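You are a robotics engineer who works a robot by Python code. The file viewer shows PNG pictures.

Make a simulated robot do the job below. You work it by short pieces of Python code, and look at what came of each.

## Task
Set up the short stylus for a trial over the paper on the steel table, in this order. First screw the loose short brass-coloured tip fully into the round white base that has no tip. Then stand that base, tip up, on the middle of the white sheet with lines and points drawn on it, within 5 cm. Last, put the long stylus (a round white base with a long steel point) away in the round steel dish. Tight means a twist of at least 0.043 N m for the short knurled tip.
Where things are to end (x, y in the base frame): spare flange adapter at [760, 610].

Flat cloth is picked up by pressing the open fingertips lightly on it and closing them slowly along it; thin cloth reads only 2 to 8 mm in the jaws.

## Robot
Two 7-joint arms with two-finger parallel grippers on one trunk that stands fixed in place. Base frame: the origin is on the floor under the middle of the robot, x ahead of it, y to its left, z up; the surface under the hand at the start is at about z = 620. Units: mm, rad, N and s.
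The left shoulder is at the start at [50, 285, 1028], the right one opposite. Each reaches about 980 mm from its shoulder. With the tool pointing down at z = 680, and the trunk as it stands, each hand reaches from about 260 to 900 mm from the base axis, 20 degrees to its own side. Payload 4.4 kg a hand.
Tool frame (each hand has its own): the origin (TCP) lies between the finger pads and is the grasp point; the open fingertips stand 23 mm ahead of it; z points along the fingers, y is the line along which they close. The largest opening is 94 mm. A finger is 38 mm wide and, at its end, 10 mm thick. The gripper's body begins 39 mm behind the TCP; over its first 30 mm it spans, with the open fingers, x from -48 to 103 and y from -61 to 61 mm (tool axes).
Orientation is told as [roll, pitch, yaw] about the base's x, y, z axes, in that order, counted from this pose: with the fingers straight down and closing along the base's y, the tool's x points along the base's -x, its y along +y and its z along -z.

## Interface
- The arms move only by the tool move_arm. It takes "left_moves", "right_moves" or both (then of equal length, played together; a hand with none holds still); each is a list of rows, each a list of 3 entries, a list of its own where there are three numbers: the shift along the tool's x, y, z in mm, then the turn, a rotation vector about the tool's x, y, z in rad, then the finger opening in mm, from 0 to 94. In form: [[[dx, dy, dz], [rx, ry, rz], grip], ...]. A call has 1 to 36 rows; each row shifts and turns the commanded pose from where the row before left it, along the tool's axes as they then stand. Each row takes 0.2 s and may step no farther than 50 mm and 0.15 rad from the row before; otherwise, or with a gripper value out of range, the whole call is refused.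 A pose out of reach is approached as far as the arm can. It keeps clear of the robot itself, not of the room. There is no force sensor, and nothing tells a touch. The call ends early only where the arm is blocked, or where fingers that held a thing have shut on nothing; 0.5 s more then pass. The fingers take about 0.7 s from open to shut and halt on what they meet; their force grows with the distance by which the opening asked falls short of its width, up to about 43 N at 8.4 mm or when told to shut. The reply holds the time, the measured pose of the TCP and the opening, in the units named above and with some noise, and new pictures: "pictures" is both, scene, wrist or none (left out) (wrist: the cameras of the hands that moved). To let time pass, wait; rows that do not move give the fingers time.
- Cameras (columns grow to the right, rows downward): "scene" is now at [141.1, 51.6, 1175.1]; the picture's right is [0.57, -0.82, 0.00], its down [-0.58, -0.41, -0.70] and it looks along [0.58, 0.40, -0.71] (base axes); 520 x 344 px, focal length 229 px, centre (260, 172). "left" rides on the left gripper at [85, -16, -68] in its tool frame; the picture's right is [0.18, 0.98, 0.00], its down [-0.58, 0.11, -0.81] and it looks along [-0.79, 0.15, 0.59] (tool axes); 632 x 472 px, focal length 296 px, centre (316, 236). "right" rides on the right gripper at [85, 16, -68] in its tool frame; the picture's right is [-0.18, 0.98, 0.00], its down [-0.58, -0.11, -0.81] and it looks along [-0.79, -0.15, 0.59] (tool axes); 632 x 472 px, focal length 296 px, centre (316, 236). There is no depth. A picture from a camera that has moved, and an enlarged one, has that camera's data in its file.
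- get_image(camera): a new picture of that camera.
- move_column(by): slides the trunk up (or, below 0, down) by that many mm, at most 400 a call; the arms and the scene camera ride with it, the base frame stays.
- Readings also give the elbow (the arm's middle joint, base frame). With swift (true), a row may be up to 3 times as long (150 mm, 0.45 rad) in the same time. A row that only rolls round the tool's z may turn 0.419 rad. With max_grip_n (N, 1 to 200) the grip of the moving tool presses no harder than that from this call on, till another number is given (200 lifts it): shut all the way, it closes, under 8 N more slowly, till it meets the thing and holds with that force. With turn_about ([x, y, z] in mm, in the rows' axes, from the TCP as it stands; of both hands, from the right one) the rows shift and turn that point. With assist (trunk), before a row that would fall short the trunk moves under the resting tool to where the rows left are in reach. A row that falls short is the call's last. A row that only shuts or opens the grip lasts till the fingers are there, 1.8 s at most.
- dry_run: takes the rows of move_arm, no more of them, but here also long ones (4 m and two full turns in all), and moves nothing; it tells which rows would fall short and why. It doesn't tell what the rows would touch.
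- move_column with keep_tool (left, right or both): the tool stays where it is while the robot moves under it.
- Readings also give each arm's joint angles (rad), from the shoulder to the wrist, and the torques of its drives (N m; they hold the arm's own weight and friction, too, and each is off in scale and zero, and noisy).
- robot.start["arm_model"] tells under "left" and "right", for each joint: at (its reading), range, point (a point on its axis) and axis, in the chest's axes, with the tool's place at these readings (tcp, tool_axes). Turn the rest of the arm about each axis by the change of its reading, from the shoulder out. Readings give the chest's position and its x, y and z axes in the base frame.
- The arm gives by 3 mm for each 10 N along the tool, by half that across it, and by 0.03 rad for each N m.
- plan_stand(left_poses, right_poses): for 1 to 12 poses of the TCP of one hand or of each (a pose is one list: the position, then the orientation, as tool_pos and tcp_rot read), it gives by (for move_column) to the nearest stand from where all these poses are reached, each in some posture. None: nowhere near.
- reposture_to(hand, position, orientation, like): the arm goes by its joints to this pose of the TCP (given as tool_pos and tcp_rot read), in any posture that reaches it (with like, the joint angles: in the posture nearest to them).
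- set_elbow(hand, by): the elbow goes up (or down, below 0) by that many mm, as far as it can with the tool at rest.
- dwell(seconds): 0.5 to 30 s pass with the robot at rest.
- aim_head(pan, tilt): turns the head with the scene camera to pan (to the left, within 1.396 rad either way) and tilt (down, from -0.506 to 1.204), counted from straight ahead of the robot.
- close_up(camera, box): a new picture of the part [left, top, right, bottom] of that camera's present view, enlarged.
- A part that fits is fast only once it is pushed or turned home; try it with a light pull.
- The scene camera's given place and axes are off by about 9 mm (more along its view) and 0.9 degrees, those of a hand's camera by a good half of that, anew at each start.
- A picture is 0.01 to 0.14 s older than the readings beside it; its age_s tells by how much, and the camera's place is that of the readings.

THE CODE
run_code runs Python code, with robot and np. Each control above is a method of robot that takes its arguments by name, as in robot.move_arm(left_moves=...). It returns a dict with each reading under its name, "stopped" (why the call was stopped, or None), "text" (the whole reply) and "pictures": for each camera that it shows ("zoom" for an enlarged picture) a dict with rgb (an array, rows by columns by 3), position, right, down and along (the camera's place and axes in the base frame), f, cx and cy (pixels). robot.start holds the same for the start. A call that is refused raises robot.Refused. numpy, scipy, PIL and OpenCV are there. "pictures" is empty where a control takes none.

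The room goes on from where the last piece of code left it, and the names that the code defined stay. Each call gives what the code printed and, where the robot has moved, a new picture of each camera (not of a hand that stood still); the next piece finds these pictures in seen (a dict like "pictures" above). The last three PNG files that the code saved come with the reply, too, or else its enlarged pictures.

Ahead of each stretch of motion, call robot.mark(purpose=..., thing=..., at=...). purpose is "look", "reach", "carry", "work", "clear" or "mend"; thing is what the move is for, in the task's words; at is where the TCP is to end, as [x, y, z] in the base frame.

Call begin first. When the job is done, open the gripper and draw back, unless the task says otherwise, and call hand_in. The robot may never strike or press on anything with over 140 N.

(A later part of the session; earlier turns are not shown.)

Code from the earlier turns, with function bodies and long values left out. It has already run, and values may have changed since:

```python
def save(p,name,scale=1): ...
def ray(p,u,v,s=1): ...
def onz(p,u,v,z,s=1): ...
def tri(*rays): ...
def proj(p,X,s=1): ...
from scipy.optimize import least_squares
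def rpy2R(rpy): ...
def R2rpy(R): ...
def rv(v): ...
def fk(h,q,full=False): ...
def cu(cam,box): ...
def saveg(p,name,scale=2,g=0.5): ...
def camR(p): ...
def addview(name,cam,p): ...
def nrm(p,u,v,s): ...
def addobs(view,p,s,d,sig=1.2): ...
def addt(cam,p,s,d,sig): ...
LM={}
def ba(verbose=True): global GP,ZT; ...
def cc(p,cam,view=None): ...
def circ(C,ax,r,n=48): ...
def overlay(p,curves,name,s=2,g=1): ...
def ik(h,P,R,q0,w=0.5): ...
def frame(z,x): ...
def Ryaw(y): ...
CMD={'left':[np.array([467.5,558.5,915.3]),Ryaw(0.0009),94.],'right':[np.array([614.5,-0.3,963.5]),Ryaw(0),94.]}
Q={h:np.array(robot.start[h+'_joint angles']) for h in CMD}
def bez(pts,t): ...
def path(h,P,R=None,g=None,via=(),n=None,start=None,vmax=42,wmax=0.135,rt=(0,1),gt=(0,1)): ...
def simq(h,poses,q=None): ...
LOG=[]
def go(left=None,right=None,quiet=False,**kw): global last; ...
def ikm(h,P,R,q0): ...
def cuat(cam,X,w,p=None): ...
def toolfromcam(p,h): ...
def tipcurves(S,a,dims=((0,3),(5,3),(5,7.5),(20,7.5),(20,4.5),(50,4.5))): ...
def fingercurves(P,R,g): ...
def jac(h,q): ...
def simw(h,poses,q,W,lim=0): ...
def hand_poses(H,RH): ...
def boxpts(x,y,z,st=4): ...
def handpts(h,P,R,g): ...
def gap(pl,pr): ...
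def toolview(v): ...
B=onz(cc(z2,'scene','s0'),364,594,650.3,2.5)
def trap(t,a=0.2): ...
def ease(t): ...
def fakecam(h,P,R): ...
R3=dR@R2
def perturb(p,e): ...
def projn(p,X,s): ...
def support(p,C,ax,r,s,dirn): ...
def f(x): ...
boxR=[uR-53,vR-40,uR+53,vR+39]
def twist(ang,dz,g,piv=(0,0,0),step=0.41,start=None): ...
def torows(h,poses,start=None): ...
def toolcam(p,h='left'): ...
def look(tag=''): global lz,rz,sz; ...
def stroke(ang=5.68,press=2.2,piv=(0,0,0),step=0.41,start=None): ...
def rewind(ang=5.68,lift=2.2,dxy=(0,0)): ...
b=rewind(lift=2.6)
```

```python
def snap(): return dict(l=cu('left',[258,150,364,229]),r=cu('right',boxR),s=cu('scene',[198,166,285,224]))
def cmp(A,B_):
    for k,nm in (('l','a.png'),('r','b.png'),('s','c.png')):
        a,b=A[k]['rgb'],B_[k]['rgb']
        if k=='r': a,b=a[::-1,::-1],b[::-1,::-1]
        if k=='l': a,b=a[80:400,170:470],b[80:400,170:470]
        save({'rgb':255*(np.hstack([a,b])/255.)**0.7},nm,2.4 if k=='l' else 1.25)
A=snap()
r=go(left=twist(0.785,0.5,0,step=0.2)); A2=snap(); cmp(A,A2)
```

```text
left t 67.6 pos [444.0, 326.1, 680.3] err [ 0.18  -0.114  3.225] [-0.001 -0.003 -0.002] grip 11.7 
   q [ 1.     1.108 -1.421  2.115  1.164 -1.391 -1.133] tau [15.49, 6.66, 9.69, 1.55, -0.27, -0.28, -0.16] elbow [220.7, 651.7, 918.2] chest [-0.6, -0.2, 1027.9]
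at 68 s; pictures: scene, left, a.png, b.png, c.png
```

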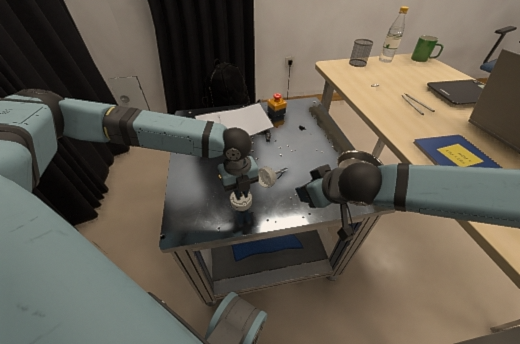

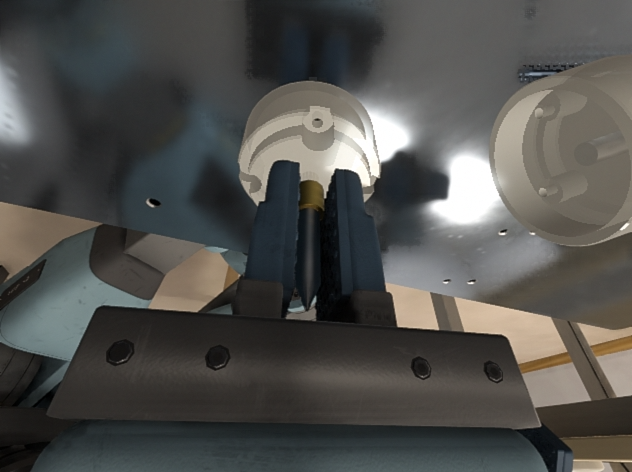

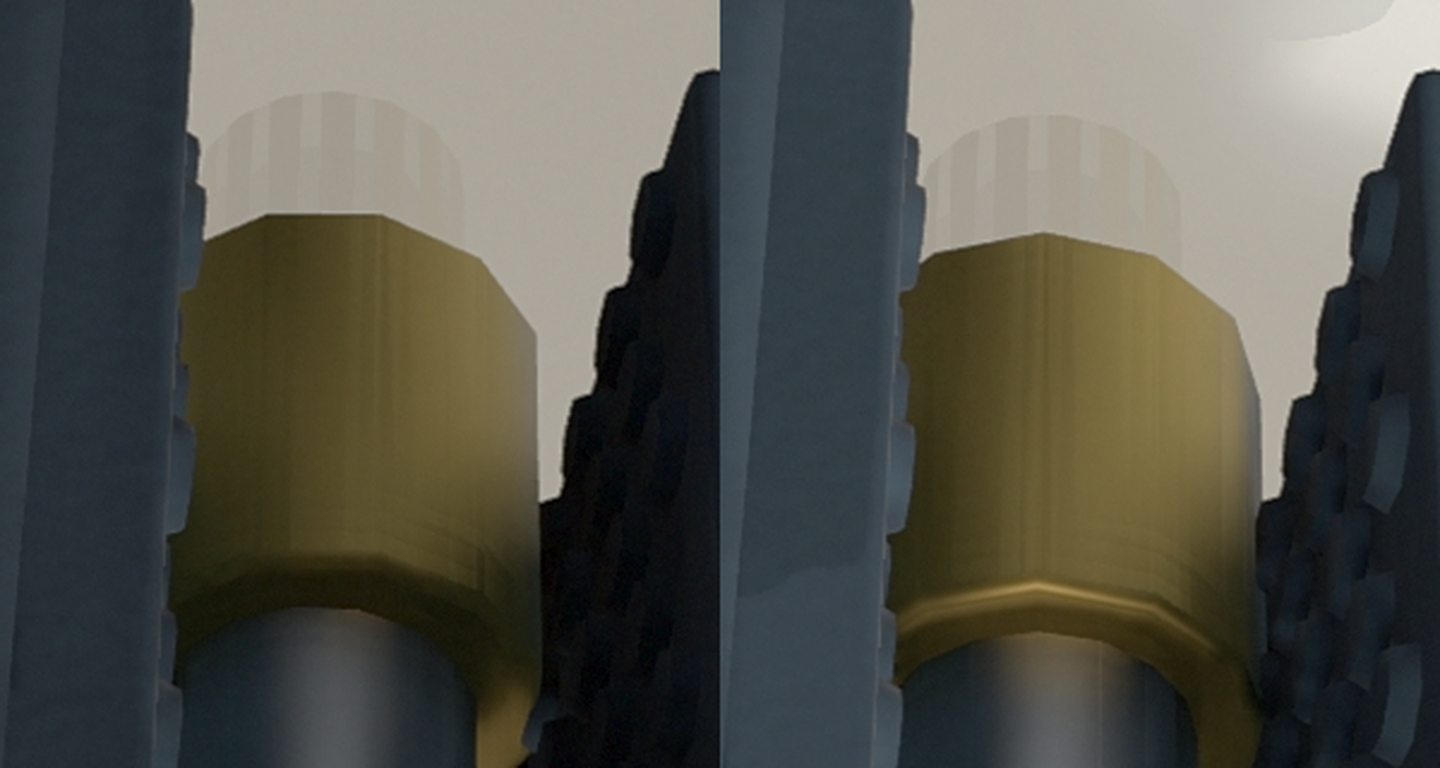

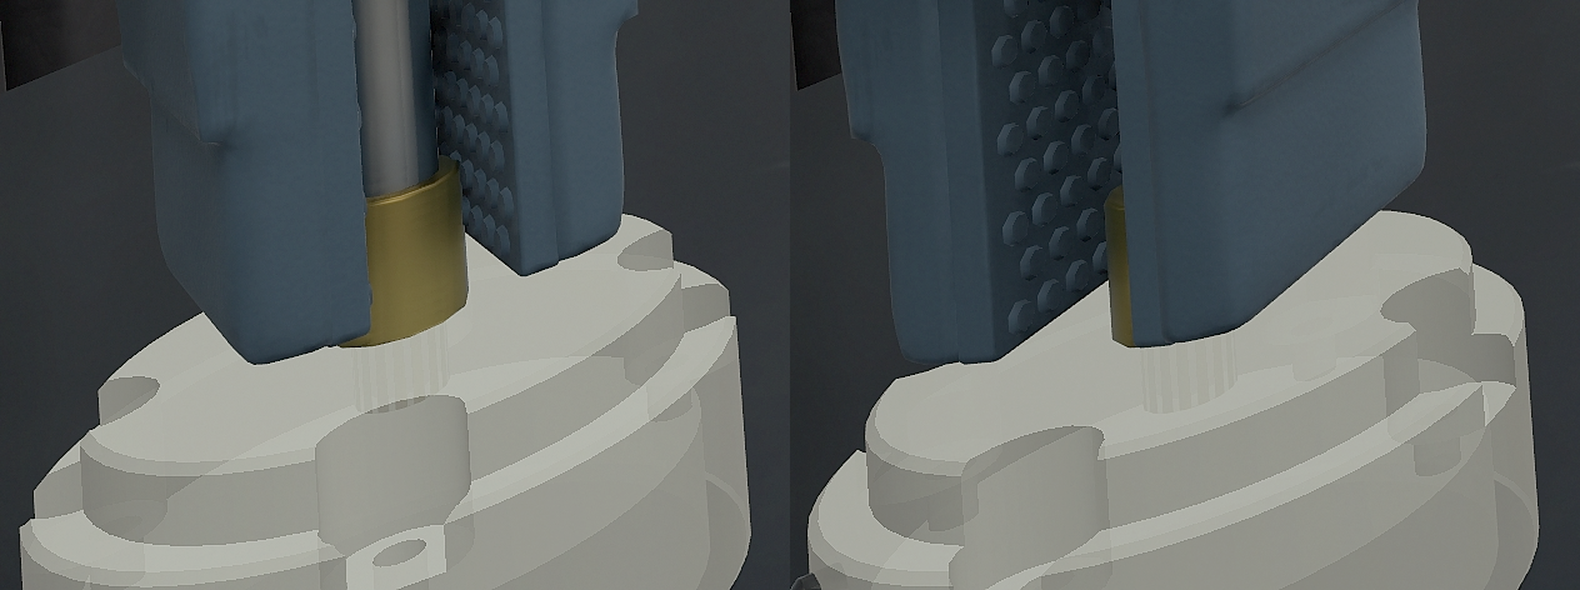

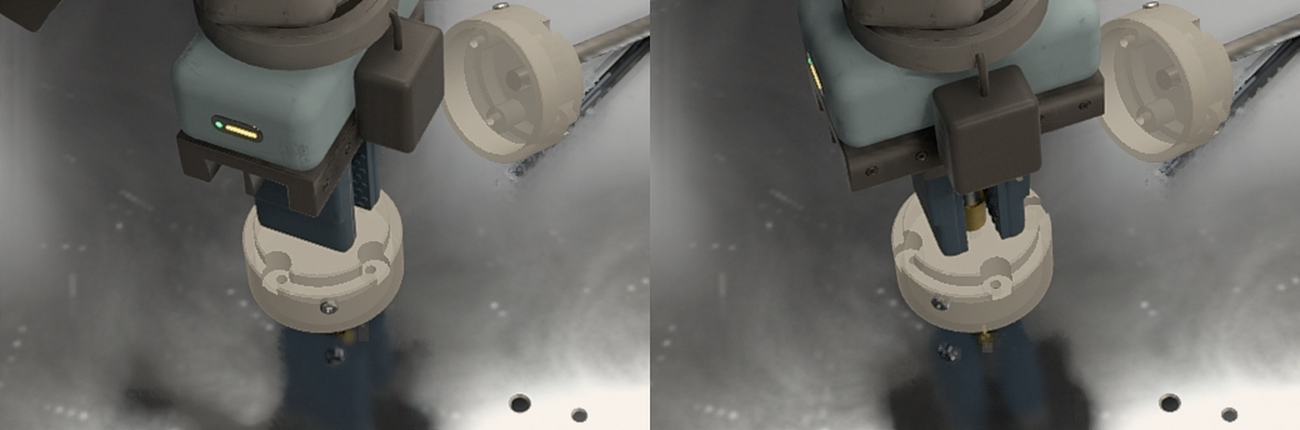

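```python
print(np.mean([LM[k] for k in ('p1','p2','p3','p4')],0),[LM[k] for k in ('P22','P23','P24','p1','p2','p3','p4')])
P,R,_=CMD['left']; Ppap=np.array([756,609,680.]); Rpap=Ryaw(-0.9)
pl=path('left',Ppap+[0,0,18],Rpap,0,via=[P+[0,0,130],Ppap+[0,0,130]],n=16)
PRp=np.array([470,-40,880.]); pr=path('right',PRp,R3,60,n=10); pr+=[pr[-1]]*6
print(max(np.linalg.norm(r_[0]) for r_ in torows('left',pl)),[round(float(gap((a[0],a[1],12),b))) for a,b in zip(pl,pr)])
d=robot.dry_run(left_moves=torows('left',pl+[(Ppap,Rpap,0)]),right_moves=torows('right',pr+[pr[-1]]))['text']; print(d)
if d.startswith('every'):
    robot.mark(purpose='carry',thing='round white base with the short tip',at=Ppap.tolist())
    r=go(left=pl,right=pr)
    l8=robot.get_image(camera='left')['pictures']['left']; save(l8,'a.png',2)
    s8=cu('scene',[185,85,295,158]); save(s8,'b.png',2.5)
```

```text
[756.996 610.545 629.538] [array([668.565, 682.655, 635.766]), array([754.884, 685.116, 621.077]), array([679.733, 602.941, 623.957]), array([577.081, 622.381, 627.145]), array([706.93 , 783.917, 617.91 ]), array([939.825, 599.678, 630.97 ]), array([804.148, 436.206, 642.125])]
49.093307351952774 [94, 110, 138, 180, 235, 290, 342, 397, 451, 498, 535, 567, 589, 600, 605, 606]
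every row is in reach
left t 69.2 pos [534.2, 405.1, 768.0] err [-221.8 -203.9   70. ] [-0.003  0.    -0.817] grip 0.1 
   q [ 1.124  1.147 -1.267  1.906  1.37  -1.527 -0.983] tau [18.18, 5.67, 12.91, 1.47, -0.23, -0.17, -0.12] elbow [223.8, 661.4, 952.5] chest [-0.1, 0.2, 1027.5]
right t 69.2 pos [481.0, 26.7, 829.2] err [ 11.   66.7 -50.8] [ 0.002  0.001 -0.001] grip 51.7 
   q [ 1.745  0.433 -1.948  2.086 -2.108  0.667 -2.353] tau [23.76, 2.22, 9.06, -0.16, -0.13, -0.65, 0.22] elbow [432.4, -445.2, 1086.6] chest [-0.1, 0.2, 1027.5]
STOPPED t: 69.2
left_tool_pos: [534.2, 405.1, 768.0]
left_tcp_rot: [-0.001, -0.003, -1.717]
left_gripper_width: 0.1
left_joint angles: [1.124, 1.147, -1.267, 1.906, 1.37, -1.527, -0.983]
left_joint torques: [18.18, 5.67, 12.91, 1.47, -0.23, -0.17, -0.12]
left_elbow: [223.8, 661.4, 952.5]
right_tool_pos: [481.0, 26.7, 829.2]
right_tcp_rot: [-0.036, -0.699, 1.172]
right_gripper_width: 51.7
right_joint angles: [1.745, 0.433, -1.948, 2.086, -2.108, 0.667, -2.353]
right_joint torques: [23.76, 2.22, 9.06, -0.16, -0.13, -0.65, 0.22]
right_elbow: [432.4, -445.2, 1086.6]
left joints allow a turn about the tool's z of: [1.92, -4.014]
right joints allow a turn about the tool's z of: [6.283, -1.745]
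trunk travel left (down, up): [-107.0, 457.0]
chest position: [-0.1, 0.2, 1027.5]
chest axes: [[1.0, -0.0001, -0.0003], [0.0001, 1.0, -0.0002], [0.0003, 0.0002, 1.0]]
head pan, tilt: [0.611, 0.792]
stopped in row 7 (left hand): the held thing left the tool; the commanded pose is now the measured one
at 69 s; pictures: scene, right, left, a.png, b.png
```

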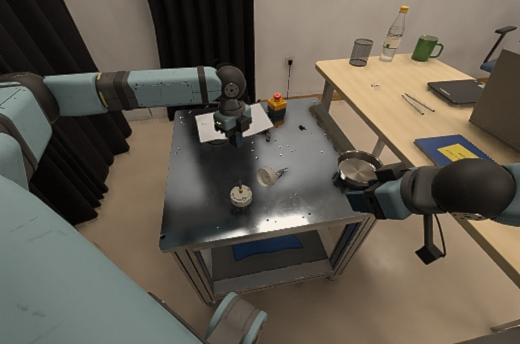

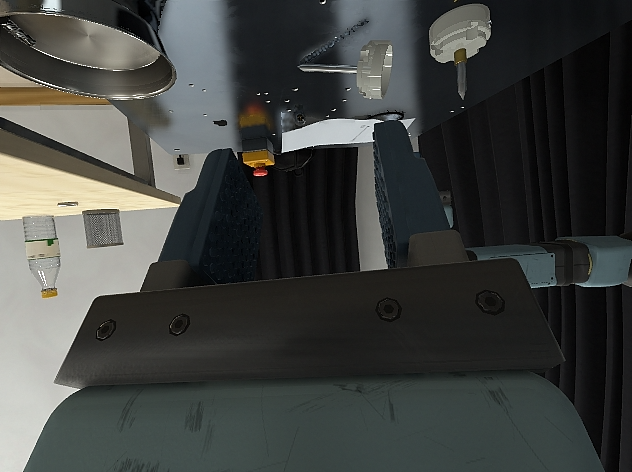

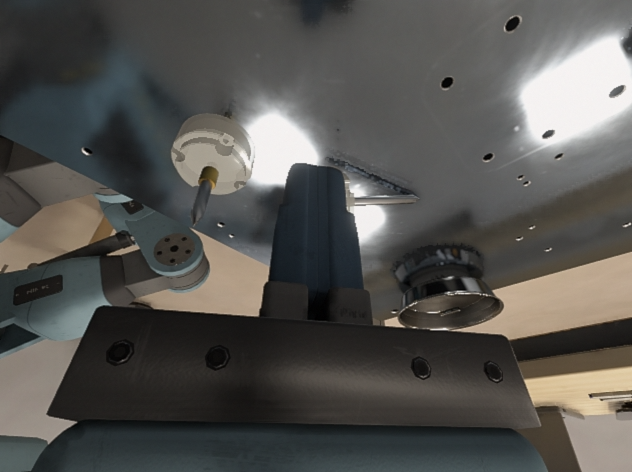

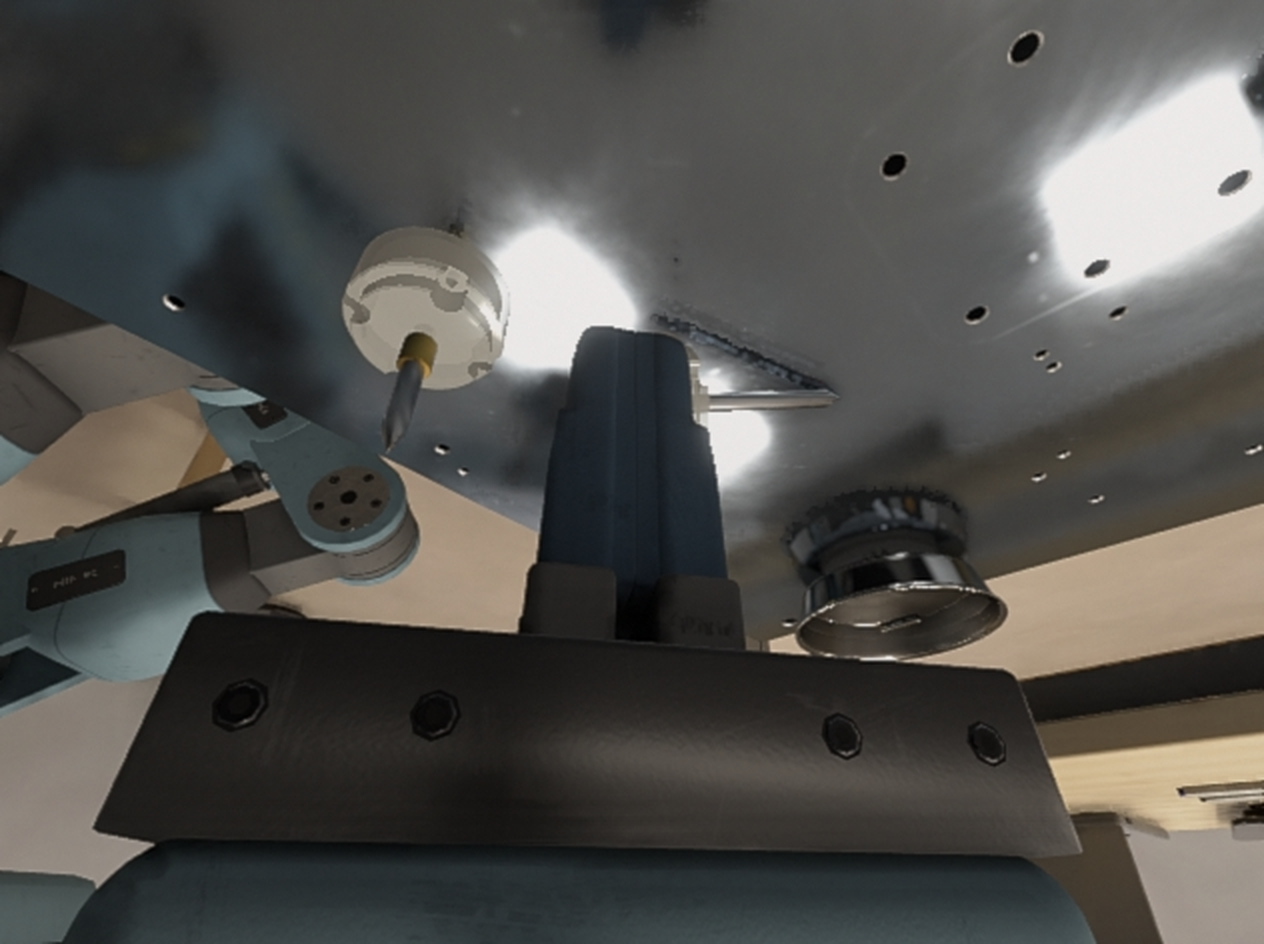

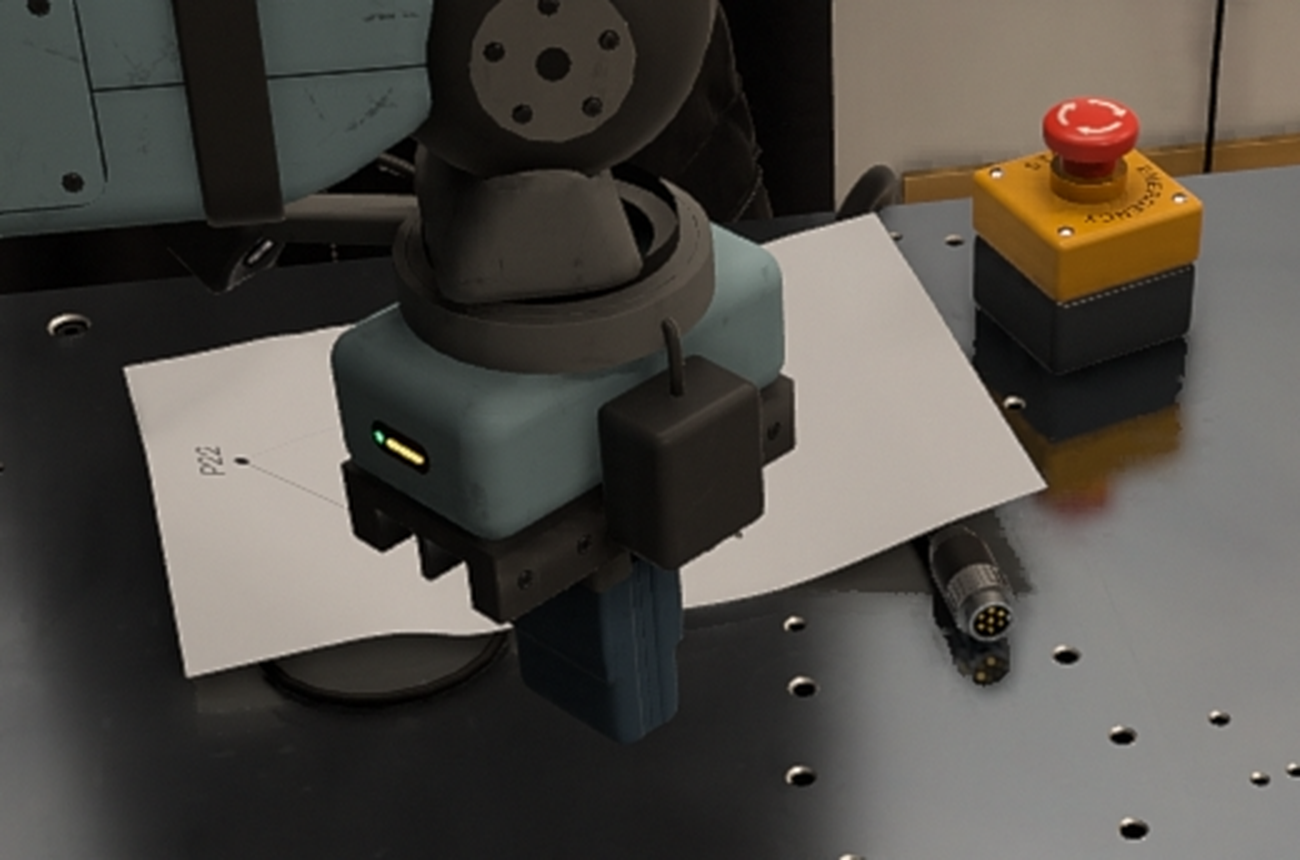

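```python
for h in CMD:
    CMD[h]=[np.array(last[h+'_tool_pos']),rpy2R(last[h+'_tcp_rot']),{'left':0.,'right':52.}[h]]
    print(h,CMD[h][0],fk(h,Q[h])[0],toolfromcam(seen[h],h)[0])
s9=cu('scene',[198,166,285,224]); save({'rgb':255*(np.hstack([A2['s']['rgb'],s9['rgb']])/255.)**0.7},'c.png',1.5)
l9=cuat('left',B+[0,0,10],180); saveg(l9,'a.png',2,0.8)
r9=cuat('right',B+[0,0,10],140); save({'rgb':(255*(r9['rgb'][::-1,::-1]/255.)**0.75)},'b.png',2)
for l in LOG[-12:]: print(l[0]['t'],l[0]['left_gripper_width'],np.array(l[0]['left_tool_pos'])[2],round(fk('left',l[0]['left_joint angles'])[0][2],1),round(l[1]['left'][0][2],1),l[0]['left_joint torques'])
```

```text
left [534.2 405.1 768. ] [533.228 405.859 768.486] [534.325 405.485 768.201]
right [481.   26.7 829.2] [479.709  26.677 830.143] [481.748  26.691 829.599]
22.7 7.4 718.0 718.5 718.3 [16.8, 7.97, 11.72, 3.42, -0.18, -0.31, -0.07]
23.6 7.4 703.9 704.0 704.5 [16.25, 8.15, 11.59, 3.89, -0.2, -0.22, -0.15]
25.9 7.4 702.9 701.8 700.4 [15.19, 6.44, 9.69, 2.03, -0.17, -0.37, -0.07]
27.8 7.4 701.7 702.1 699.8 [15.35, 3.41, 9.49, 2.22, -0.12, -0.05, -0.13]
31.5 25.7 684.7 684.9 685.0 [15.64, 9.37, 11.48, 4.1, -0.08, -0.2, -0.14]
35.5 11.2 683.8 684.1 681.9 [14.8, 3.17, 9.3, 2.36, -0.14, -0.14, -0.08]
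43.4 11.3 683.1 684.2 681.0 [15.63, 4.16, 9.86, 2.28, -0.31, -0.21, -0.16]
51.3 11.3 682.0 681.1 680.1 [14.46, 4.08, 9.2, 1.9, -0.2, -0.18, -0.16]
59.2 11.2 682.6 681.3 679.2 [15.35, 4.45, 10.23, 1.62, -0.16, -0.13, -0.12]
66.4 11.7 679.9 679.9 677.6 [14.15, 6.01, 9.32, 2.37, -0.32, -0.22, -0.06]
67.6 11.7 680.3 679.2 677.1 [15.49, 6.66, 9.69, 1.55, -0.27, -0.28, -0.16]
69.2 0.1 768.0 768.5 698.0 [18.18, 5.67, 12.91, 1.47, -0.23, -0.17, -0.12]
at 69 s; pictures: c.png, a.png, b.png
```

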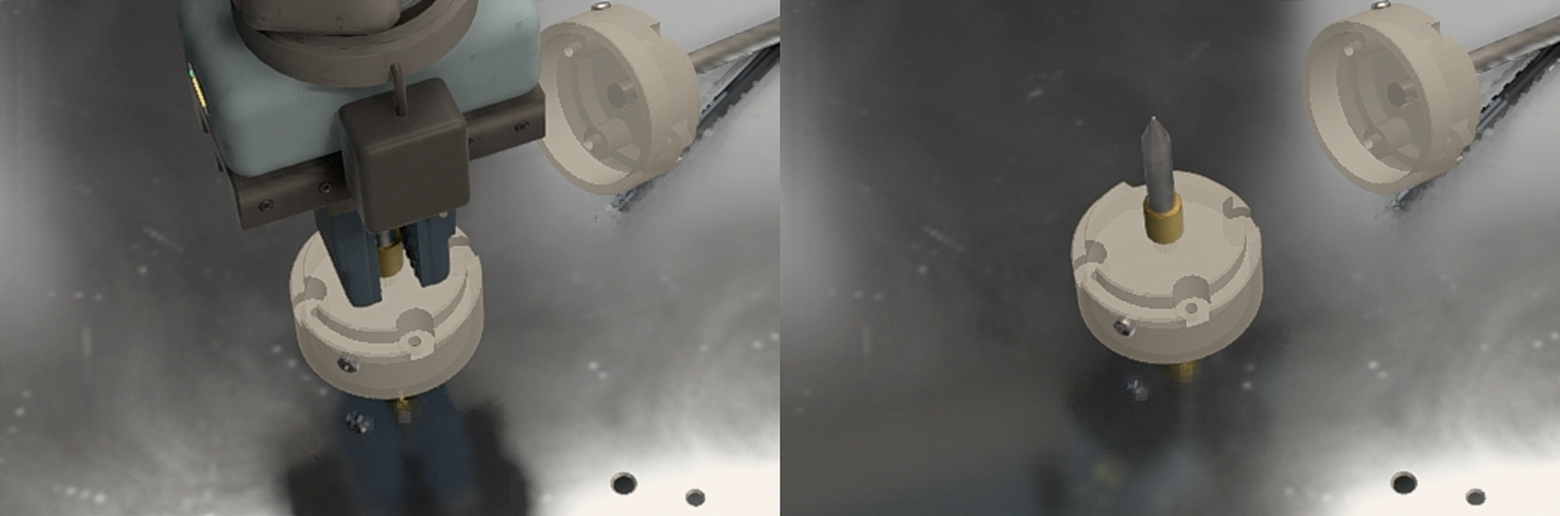

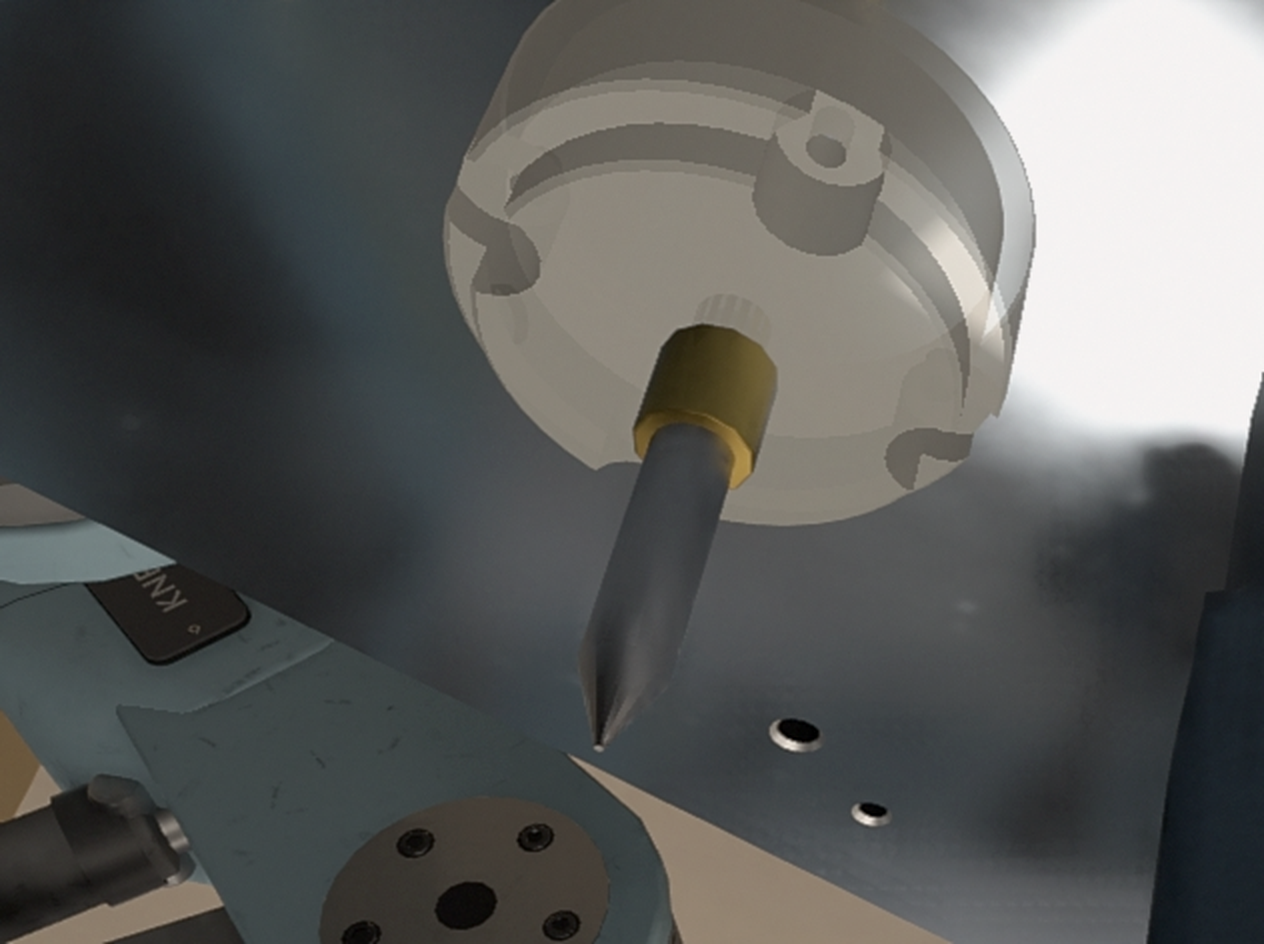

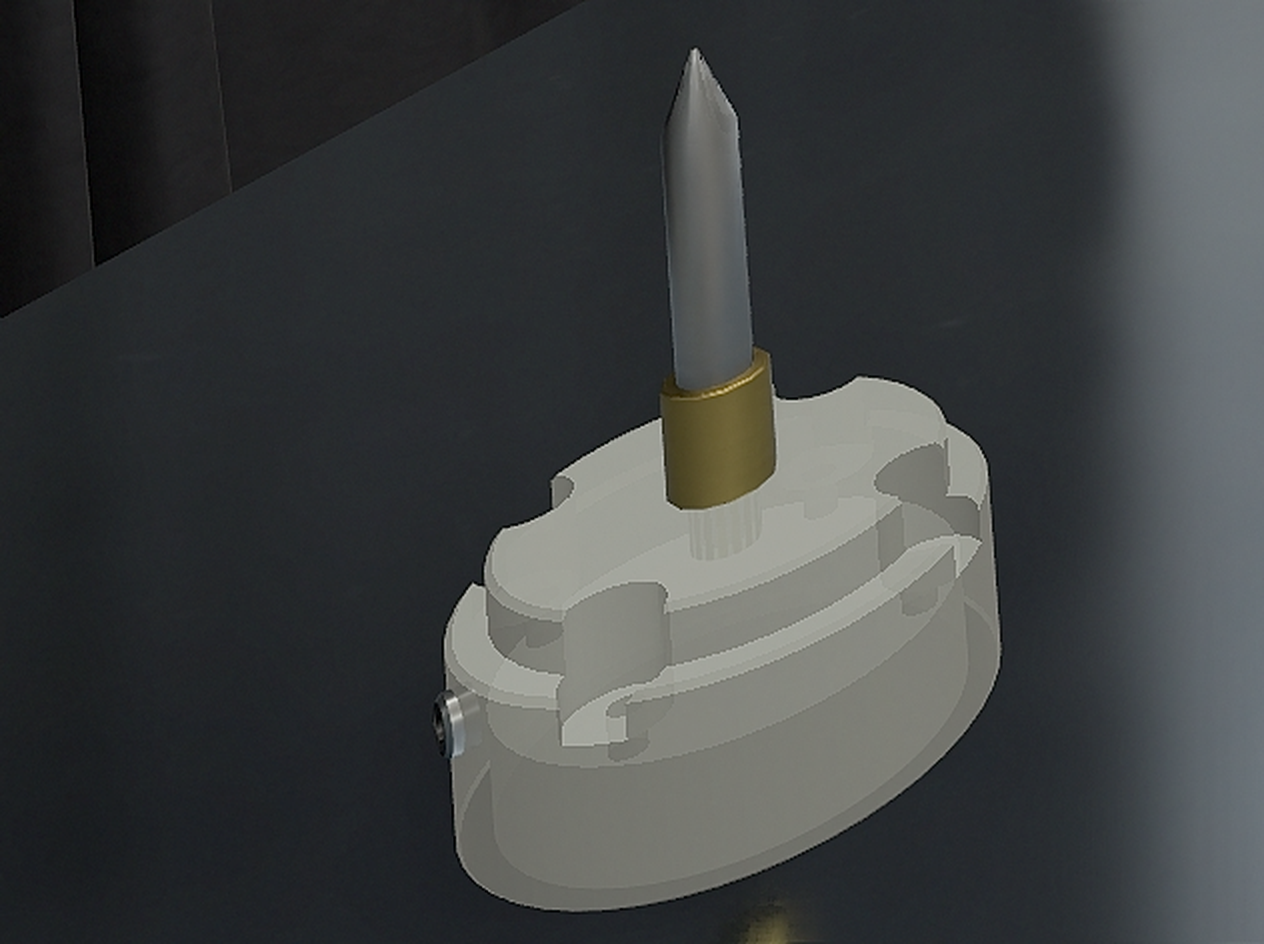

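```python
L9=cc(l9,'left'); R9=cc(r9,'right'); S9=cc(s9,'scene')
pt=tri(ray(L9,599,748,2),ray(R9,1264-696,944-48,2),ray(S9,1154-780,117,1.5)); print(pt)
l9b=cuat('left',[pt[0][0],pt[0][1],652],106); saveg(l9b,'a.png',2,0.7)
saveg(A2['l'],'b.png',2,0.7); saveg(A['l'],'c.png',2,0.7)
```

```text
(array([456.632, 334.284, 706.907]), [0.18, 0.64, 0.53])
at 69 s; pictures: a.png, b.png, c.png
```

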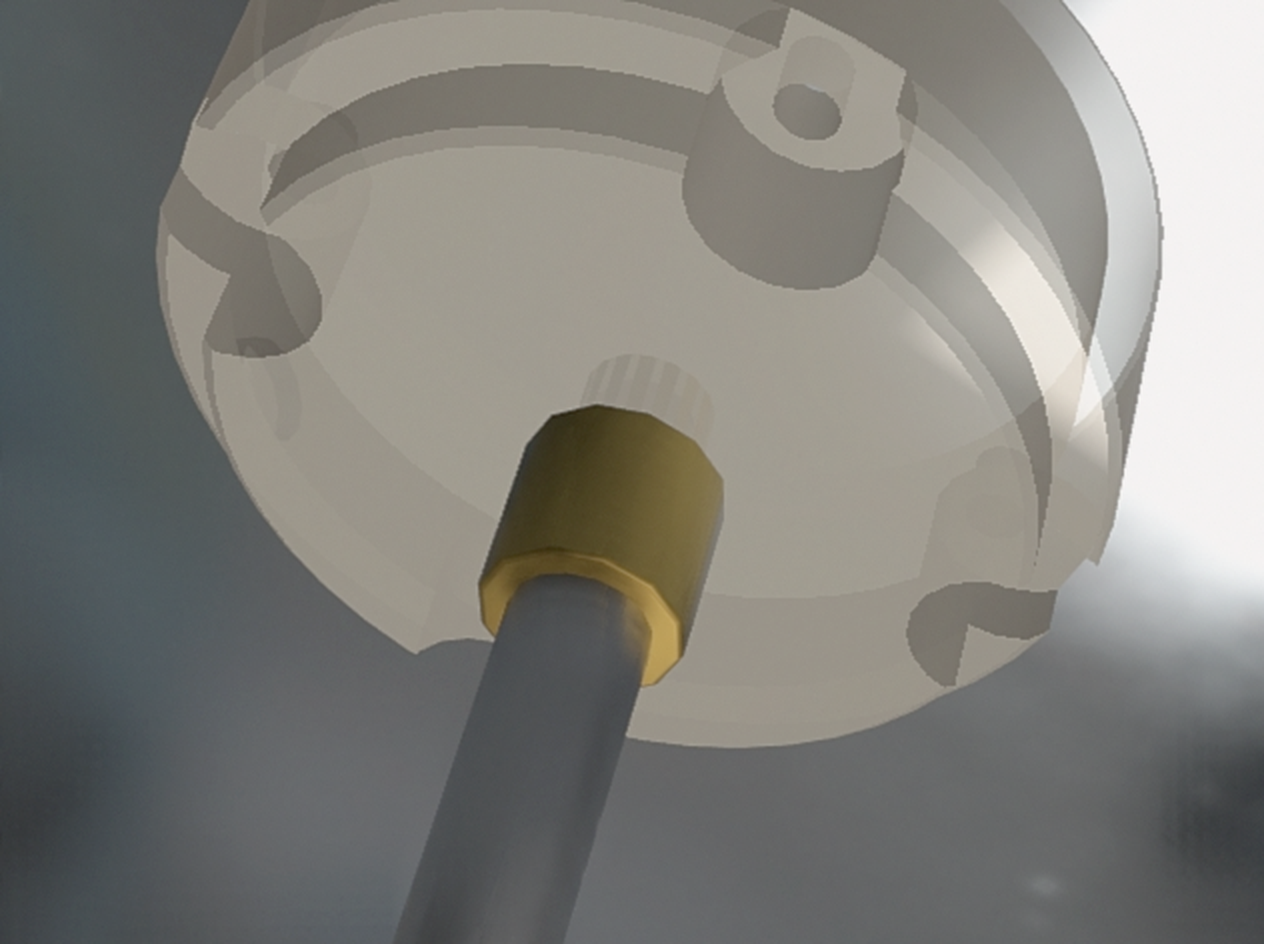

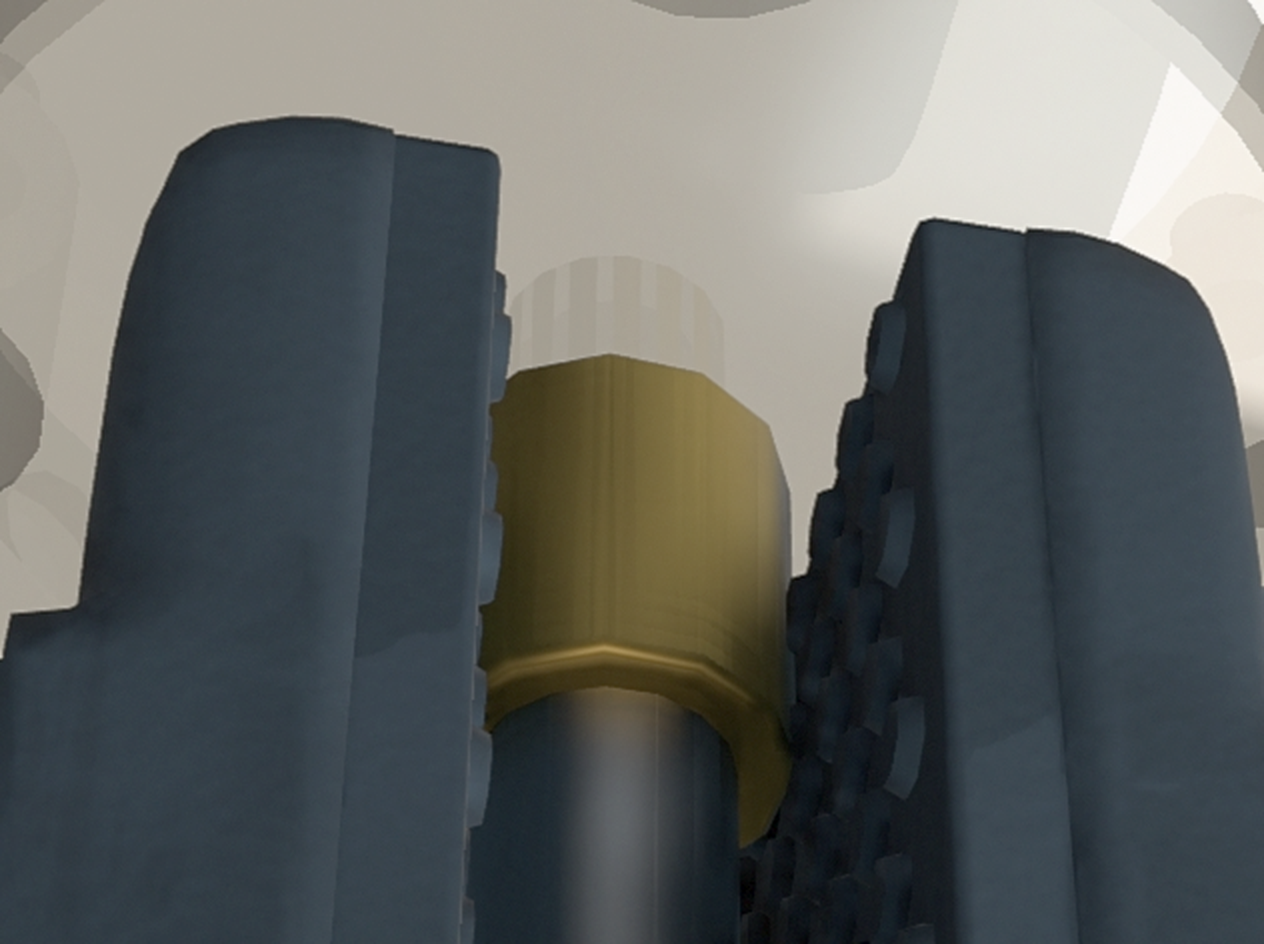

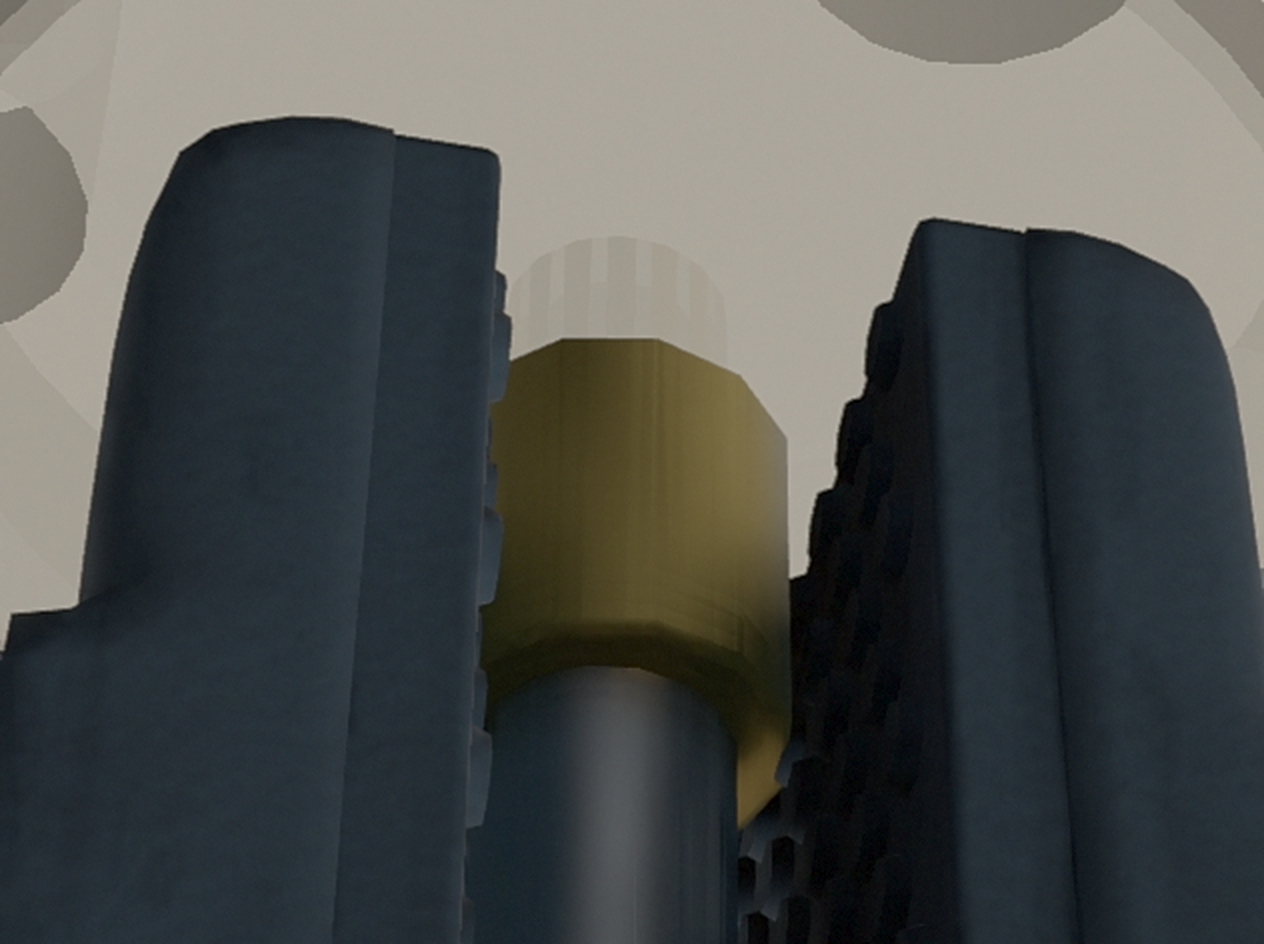

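```python
def phase(cam,verts,notch,z,sgn=1):
    V=np.array([onz(cam,u,v,z,2)[:2] for u,v in verts]); N=np.array([onz(cam,u,v,z,2)[:2] for u,v in notch])
    best=None
    for s in (1,-1):
        for a0 in np.arange(0,6.3,1):
            f=lambda x:(x[:2]+6.5*np.c_[np.cos(x[2]+s*np.arange(len(V))*np.pi/6),np.sin(x[2]+s*np.arange(len(V))*np.pi/6)]-V).ravel()
            o=least_squares(f,[*V.mean(0),a0])
            if best is None or o.cost<best.cost: best=o
    c=best.x[:2]; d=N.mean(0)-c; a=np.arctan2(d[1],d[0])
    o=least_squares(lambda x:np.linalg.norm(N-c-x[1]*np.array([np.cos(x[0]),np.sin(x[0])]),axis=1)-5.5,[a,26])
    return c,round(best.cost,3),'tip',np.degrees(best.x[2])*sgn,'base',np.degrees(o.x[0])*sgn,o.x[1],round(o.cost,3),'rel',(np.degrees(best.x[2]-o.x[0])*sgn)%30
print(phase(toolcam(A['l']),[(563,339),(659,339),(741,376),(787,438)],[(818,0),(871,43),(927,62),(997,64),(1063,46),(1126,2)],28.5,-1))
print(phase(toolcam(A2['l']),[(515,372),(611,353),(703,373),(769,425)],[(632,0),(680,15),(720,18),(750,16),(814,0)],27.7,-1))
print(phase(cc(l9b,'left'),[(526,448),(552,416),(598,404),(652,414),(697,443),(722,482)],[(683,188),(692,226),(740,270),(808,290),(862,272)],651.5))
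```

```text
(array([ 0.31 , -0.103]), np.float64(0.003), 'tip', np.float64(-334.7556574260246), 'base', np.float64(-15.783691991064607), np.float64(26.07149277167612), np.float64(0.027), 'rel', np.float64(11.028034565040059))
(array([ 0.142, -0.106]), np.float64(0.004), 'tip', np.float64(-319.8790462466099), 'base', np.float64(2.397271781291001), np.float64(26.235229281538533), np.float64(0.005), 'rel', np.float64(7.72368197209903))
(array([456.009, 333.245]), np.float64(0.099), 'tip', np.float64(513.4205296055701), 'base', np.float64(56.425773466085836), np.float64(26.441438189169954), np.float64(0.127), 'rel', np.float64(6.994756139484309))
at 69 s; pictures: none, as the robot has not moved
```

```python
CMD['left'][0]=np.array([533.9,405.5,768.2]); CMD['right'][0]=np.array([480.8,26.7,829.6])
Pm=np.array([455.5,333.8,680.0]); Rm=Ryaw(-0.9)
robot.mark(purpose='mend',thing='round white base with the short tip',at=Pm.tolist())
pl=path('left',Pm,Rm,40,via=[Pm+[0,0,100],Pm+[0,0,80]],n=9,gt=(0,0.3),rt=(0,0.85))
print([ (p[0]-Pm).round() for p in pl])
r=go(left=pl,max_grip_n=200)
uR,vR=proj(cc(robot.get_image(camera='right')['pictures']['right'],'right'),[456,334,645]); boxR=[uR-53,vR-40,uR+53,vR+39]; print(boxR)
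if boxR[1]<0: boxR[3]-=boxR[1]; boxR[1]=0
A3=snap(); saveg(A3['l'],'a.png',2,0.7); save({'rgb':(255*(A3['r']['rgb'][::-1,::-1]/255.)**0.75)},'b.png',1.5)
```

```text
[array([67., 61., 90.]), array([47., 43., 91.]), array([28., 25., 90.]), array([14., 13., 84.]), array([ 6.,  6., 72.]), array([ 2.,  2., 55.]), array([ 0.,  0., 33.]), array([ 0.,  0., 12.]), array([0., 0., 0.])]
left t 71.5 pos [456.7, 333.2, 679.3] err [ 1.2 -0.6 -0.7] [-0.001  0.001 -0.004] grip 40.4 
   q [ 0.934  1.098 -1.326  2.08   1.166 -1.424  0.072] tau [16.67, 7.11, 11.72, 3.13, -0.09, -0.22, -0.1] elbow [217.5, 649.3, 909.4] chest [-0.3, 0.0, 1028.2]
[np.float64(407.4000327760572), np.float64(3.8951711338165467), np.float64(513.4000327760572), np.float64(82.89517113381655)]
at 72 s; pictures: scene, right, left, a.png, b.png
```

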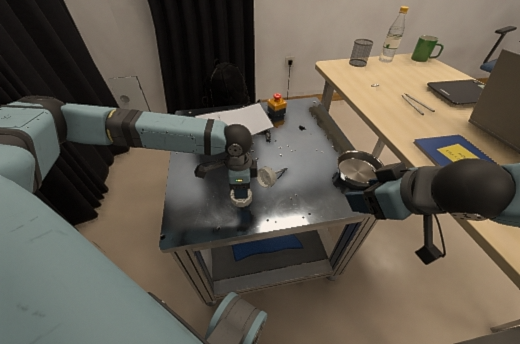

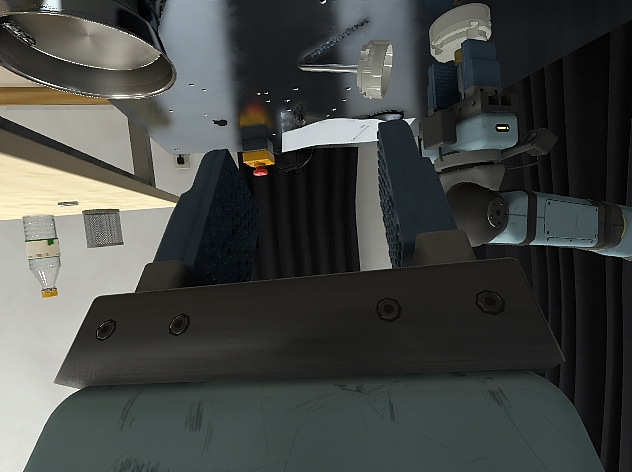

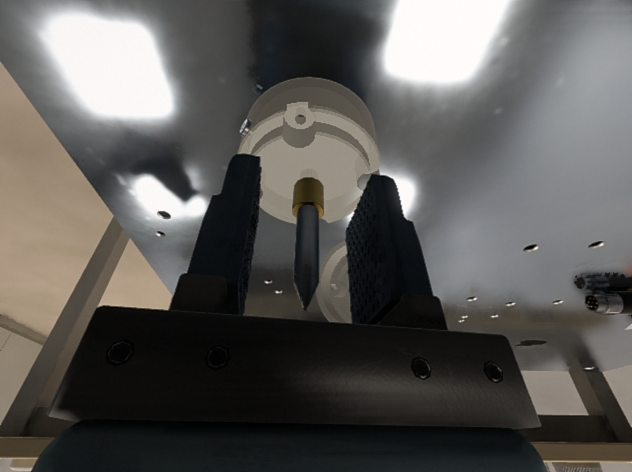

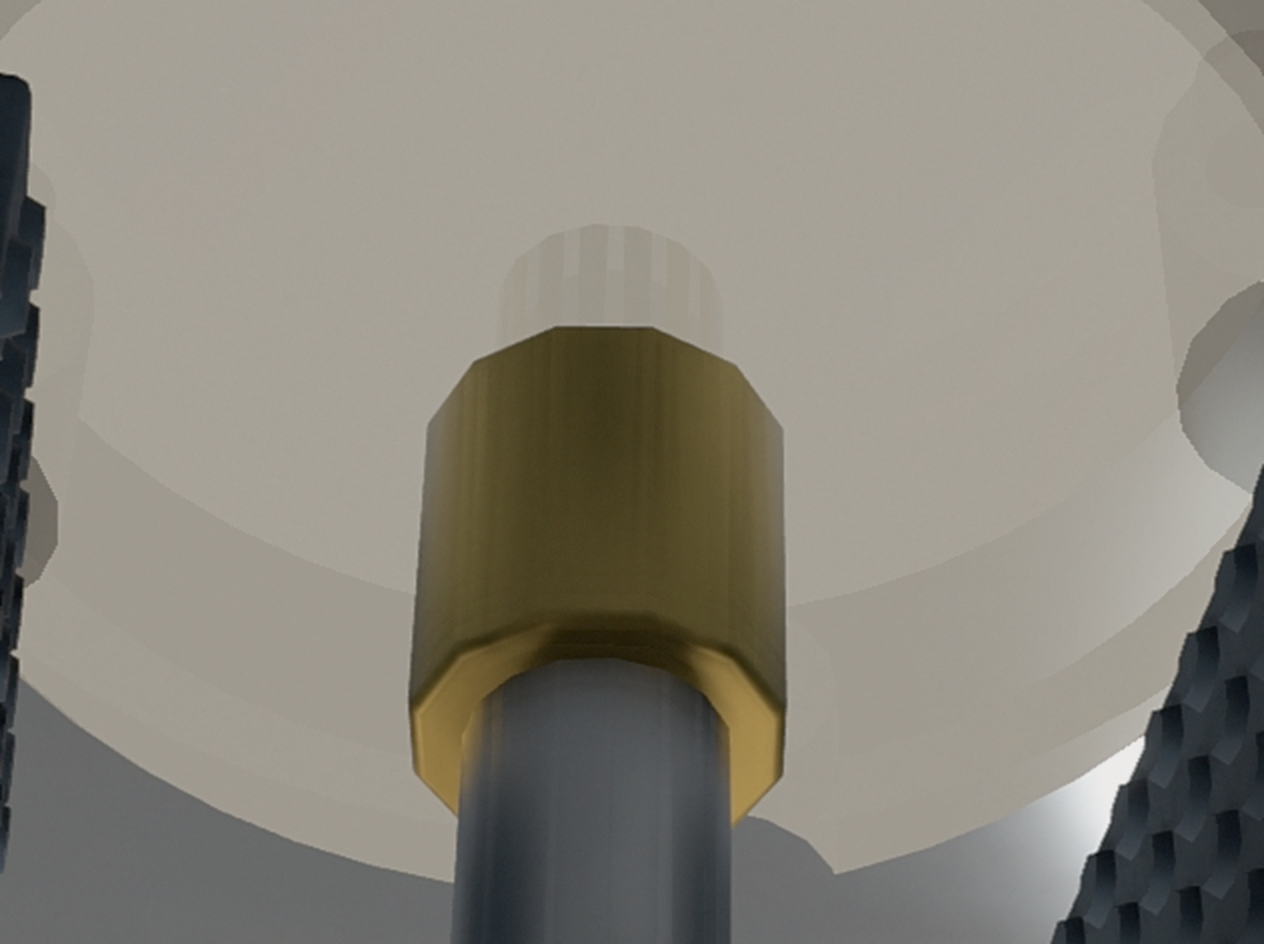

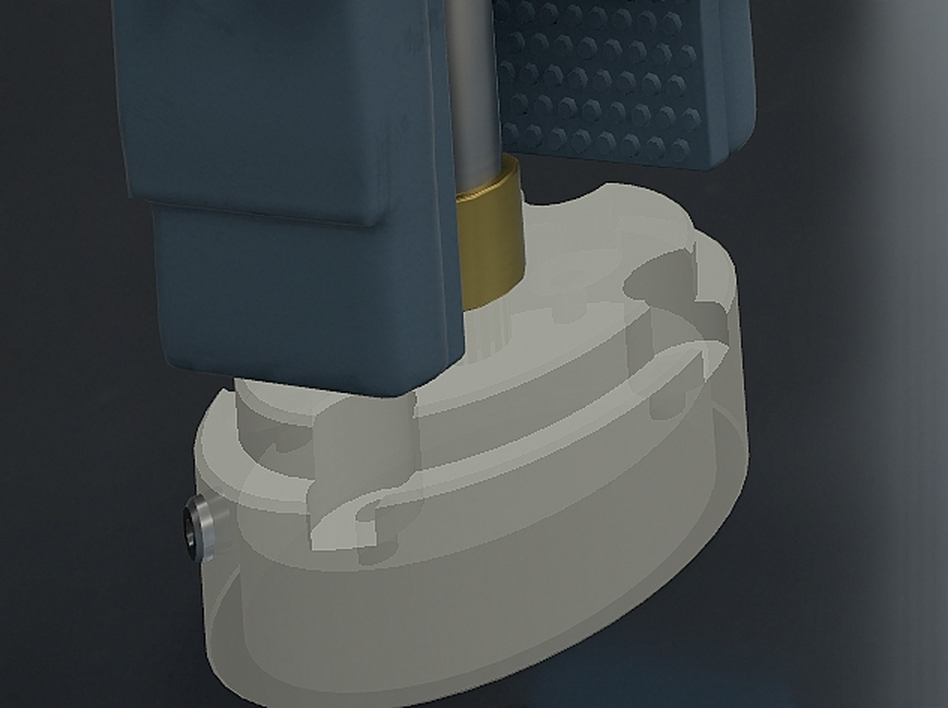

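```python
A3['lw']=cu('left',[232,100,392,220])
robot.mark(purpose='mend',thing='short brass-coloured tip',at=(Pm-[0,0,4.6]).tolist())
a_=(Pm-[0,0,4.6],Rm,0)
r=go(left=[(Pm,Rm,0),(Pm-[0,0,3],Rm,0),a_]+twist(0.4,0,0,step=0.134,start=a_))
A4=snap(); A4['lw']=cu('left',[232,100,392,220]); cmp(A3,A4)
saveg(A3['lw'],'a.png',2,0.7); saveg(A4['lw'],'c.png',2,0.7); print(fk('left',Q['left'])[0])
```

```text
left t 73.5 pos [456.4, 333.4, 679.2] err [ 0.9 -0.4  3.8] [-0.003 -0.006  0.002] grip 11.4 
   q [ 0.951  1.103 -1.349  2.082  1.164 -1.407 -0.318] tau [12.79, 6.81, 8.09, 2.45, -0.09, -0.43, -0.15] elbow [218.5, 649.5, 912.5] chest [-0.7, -0.4, 1028.2]
[456.369 333.659 678.939]
at 74 s; pictures: scene, left, b.png, a.png, c.png
```

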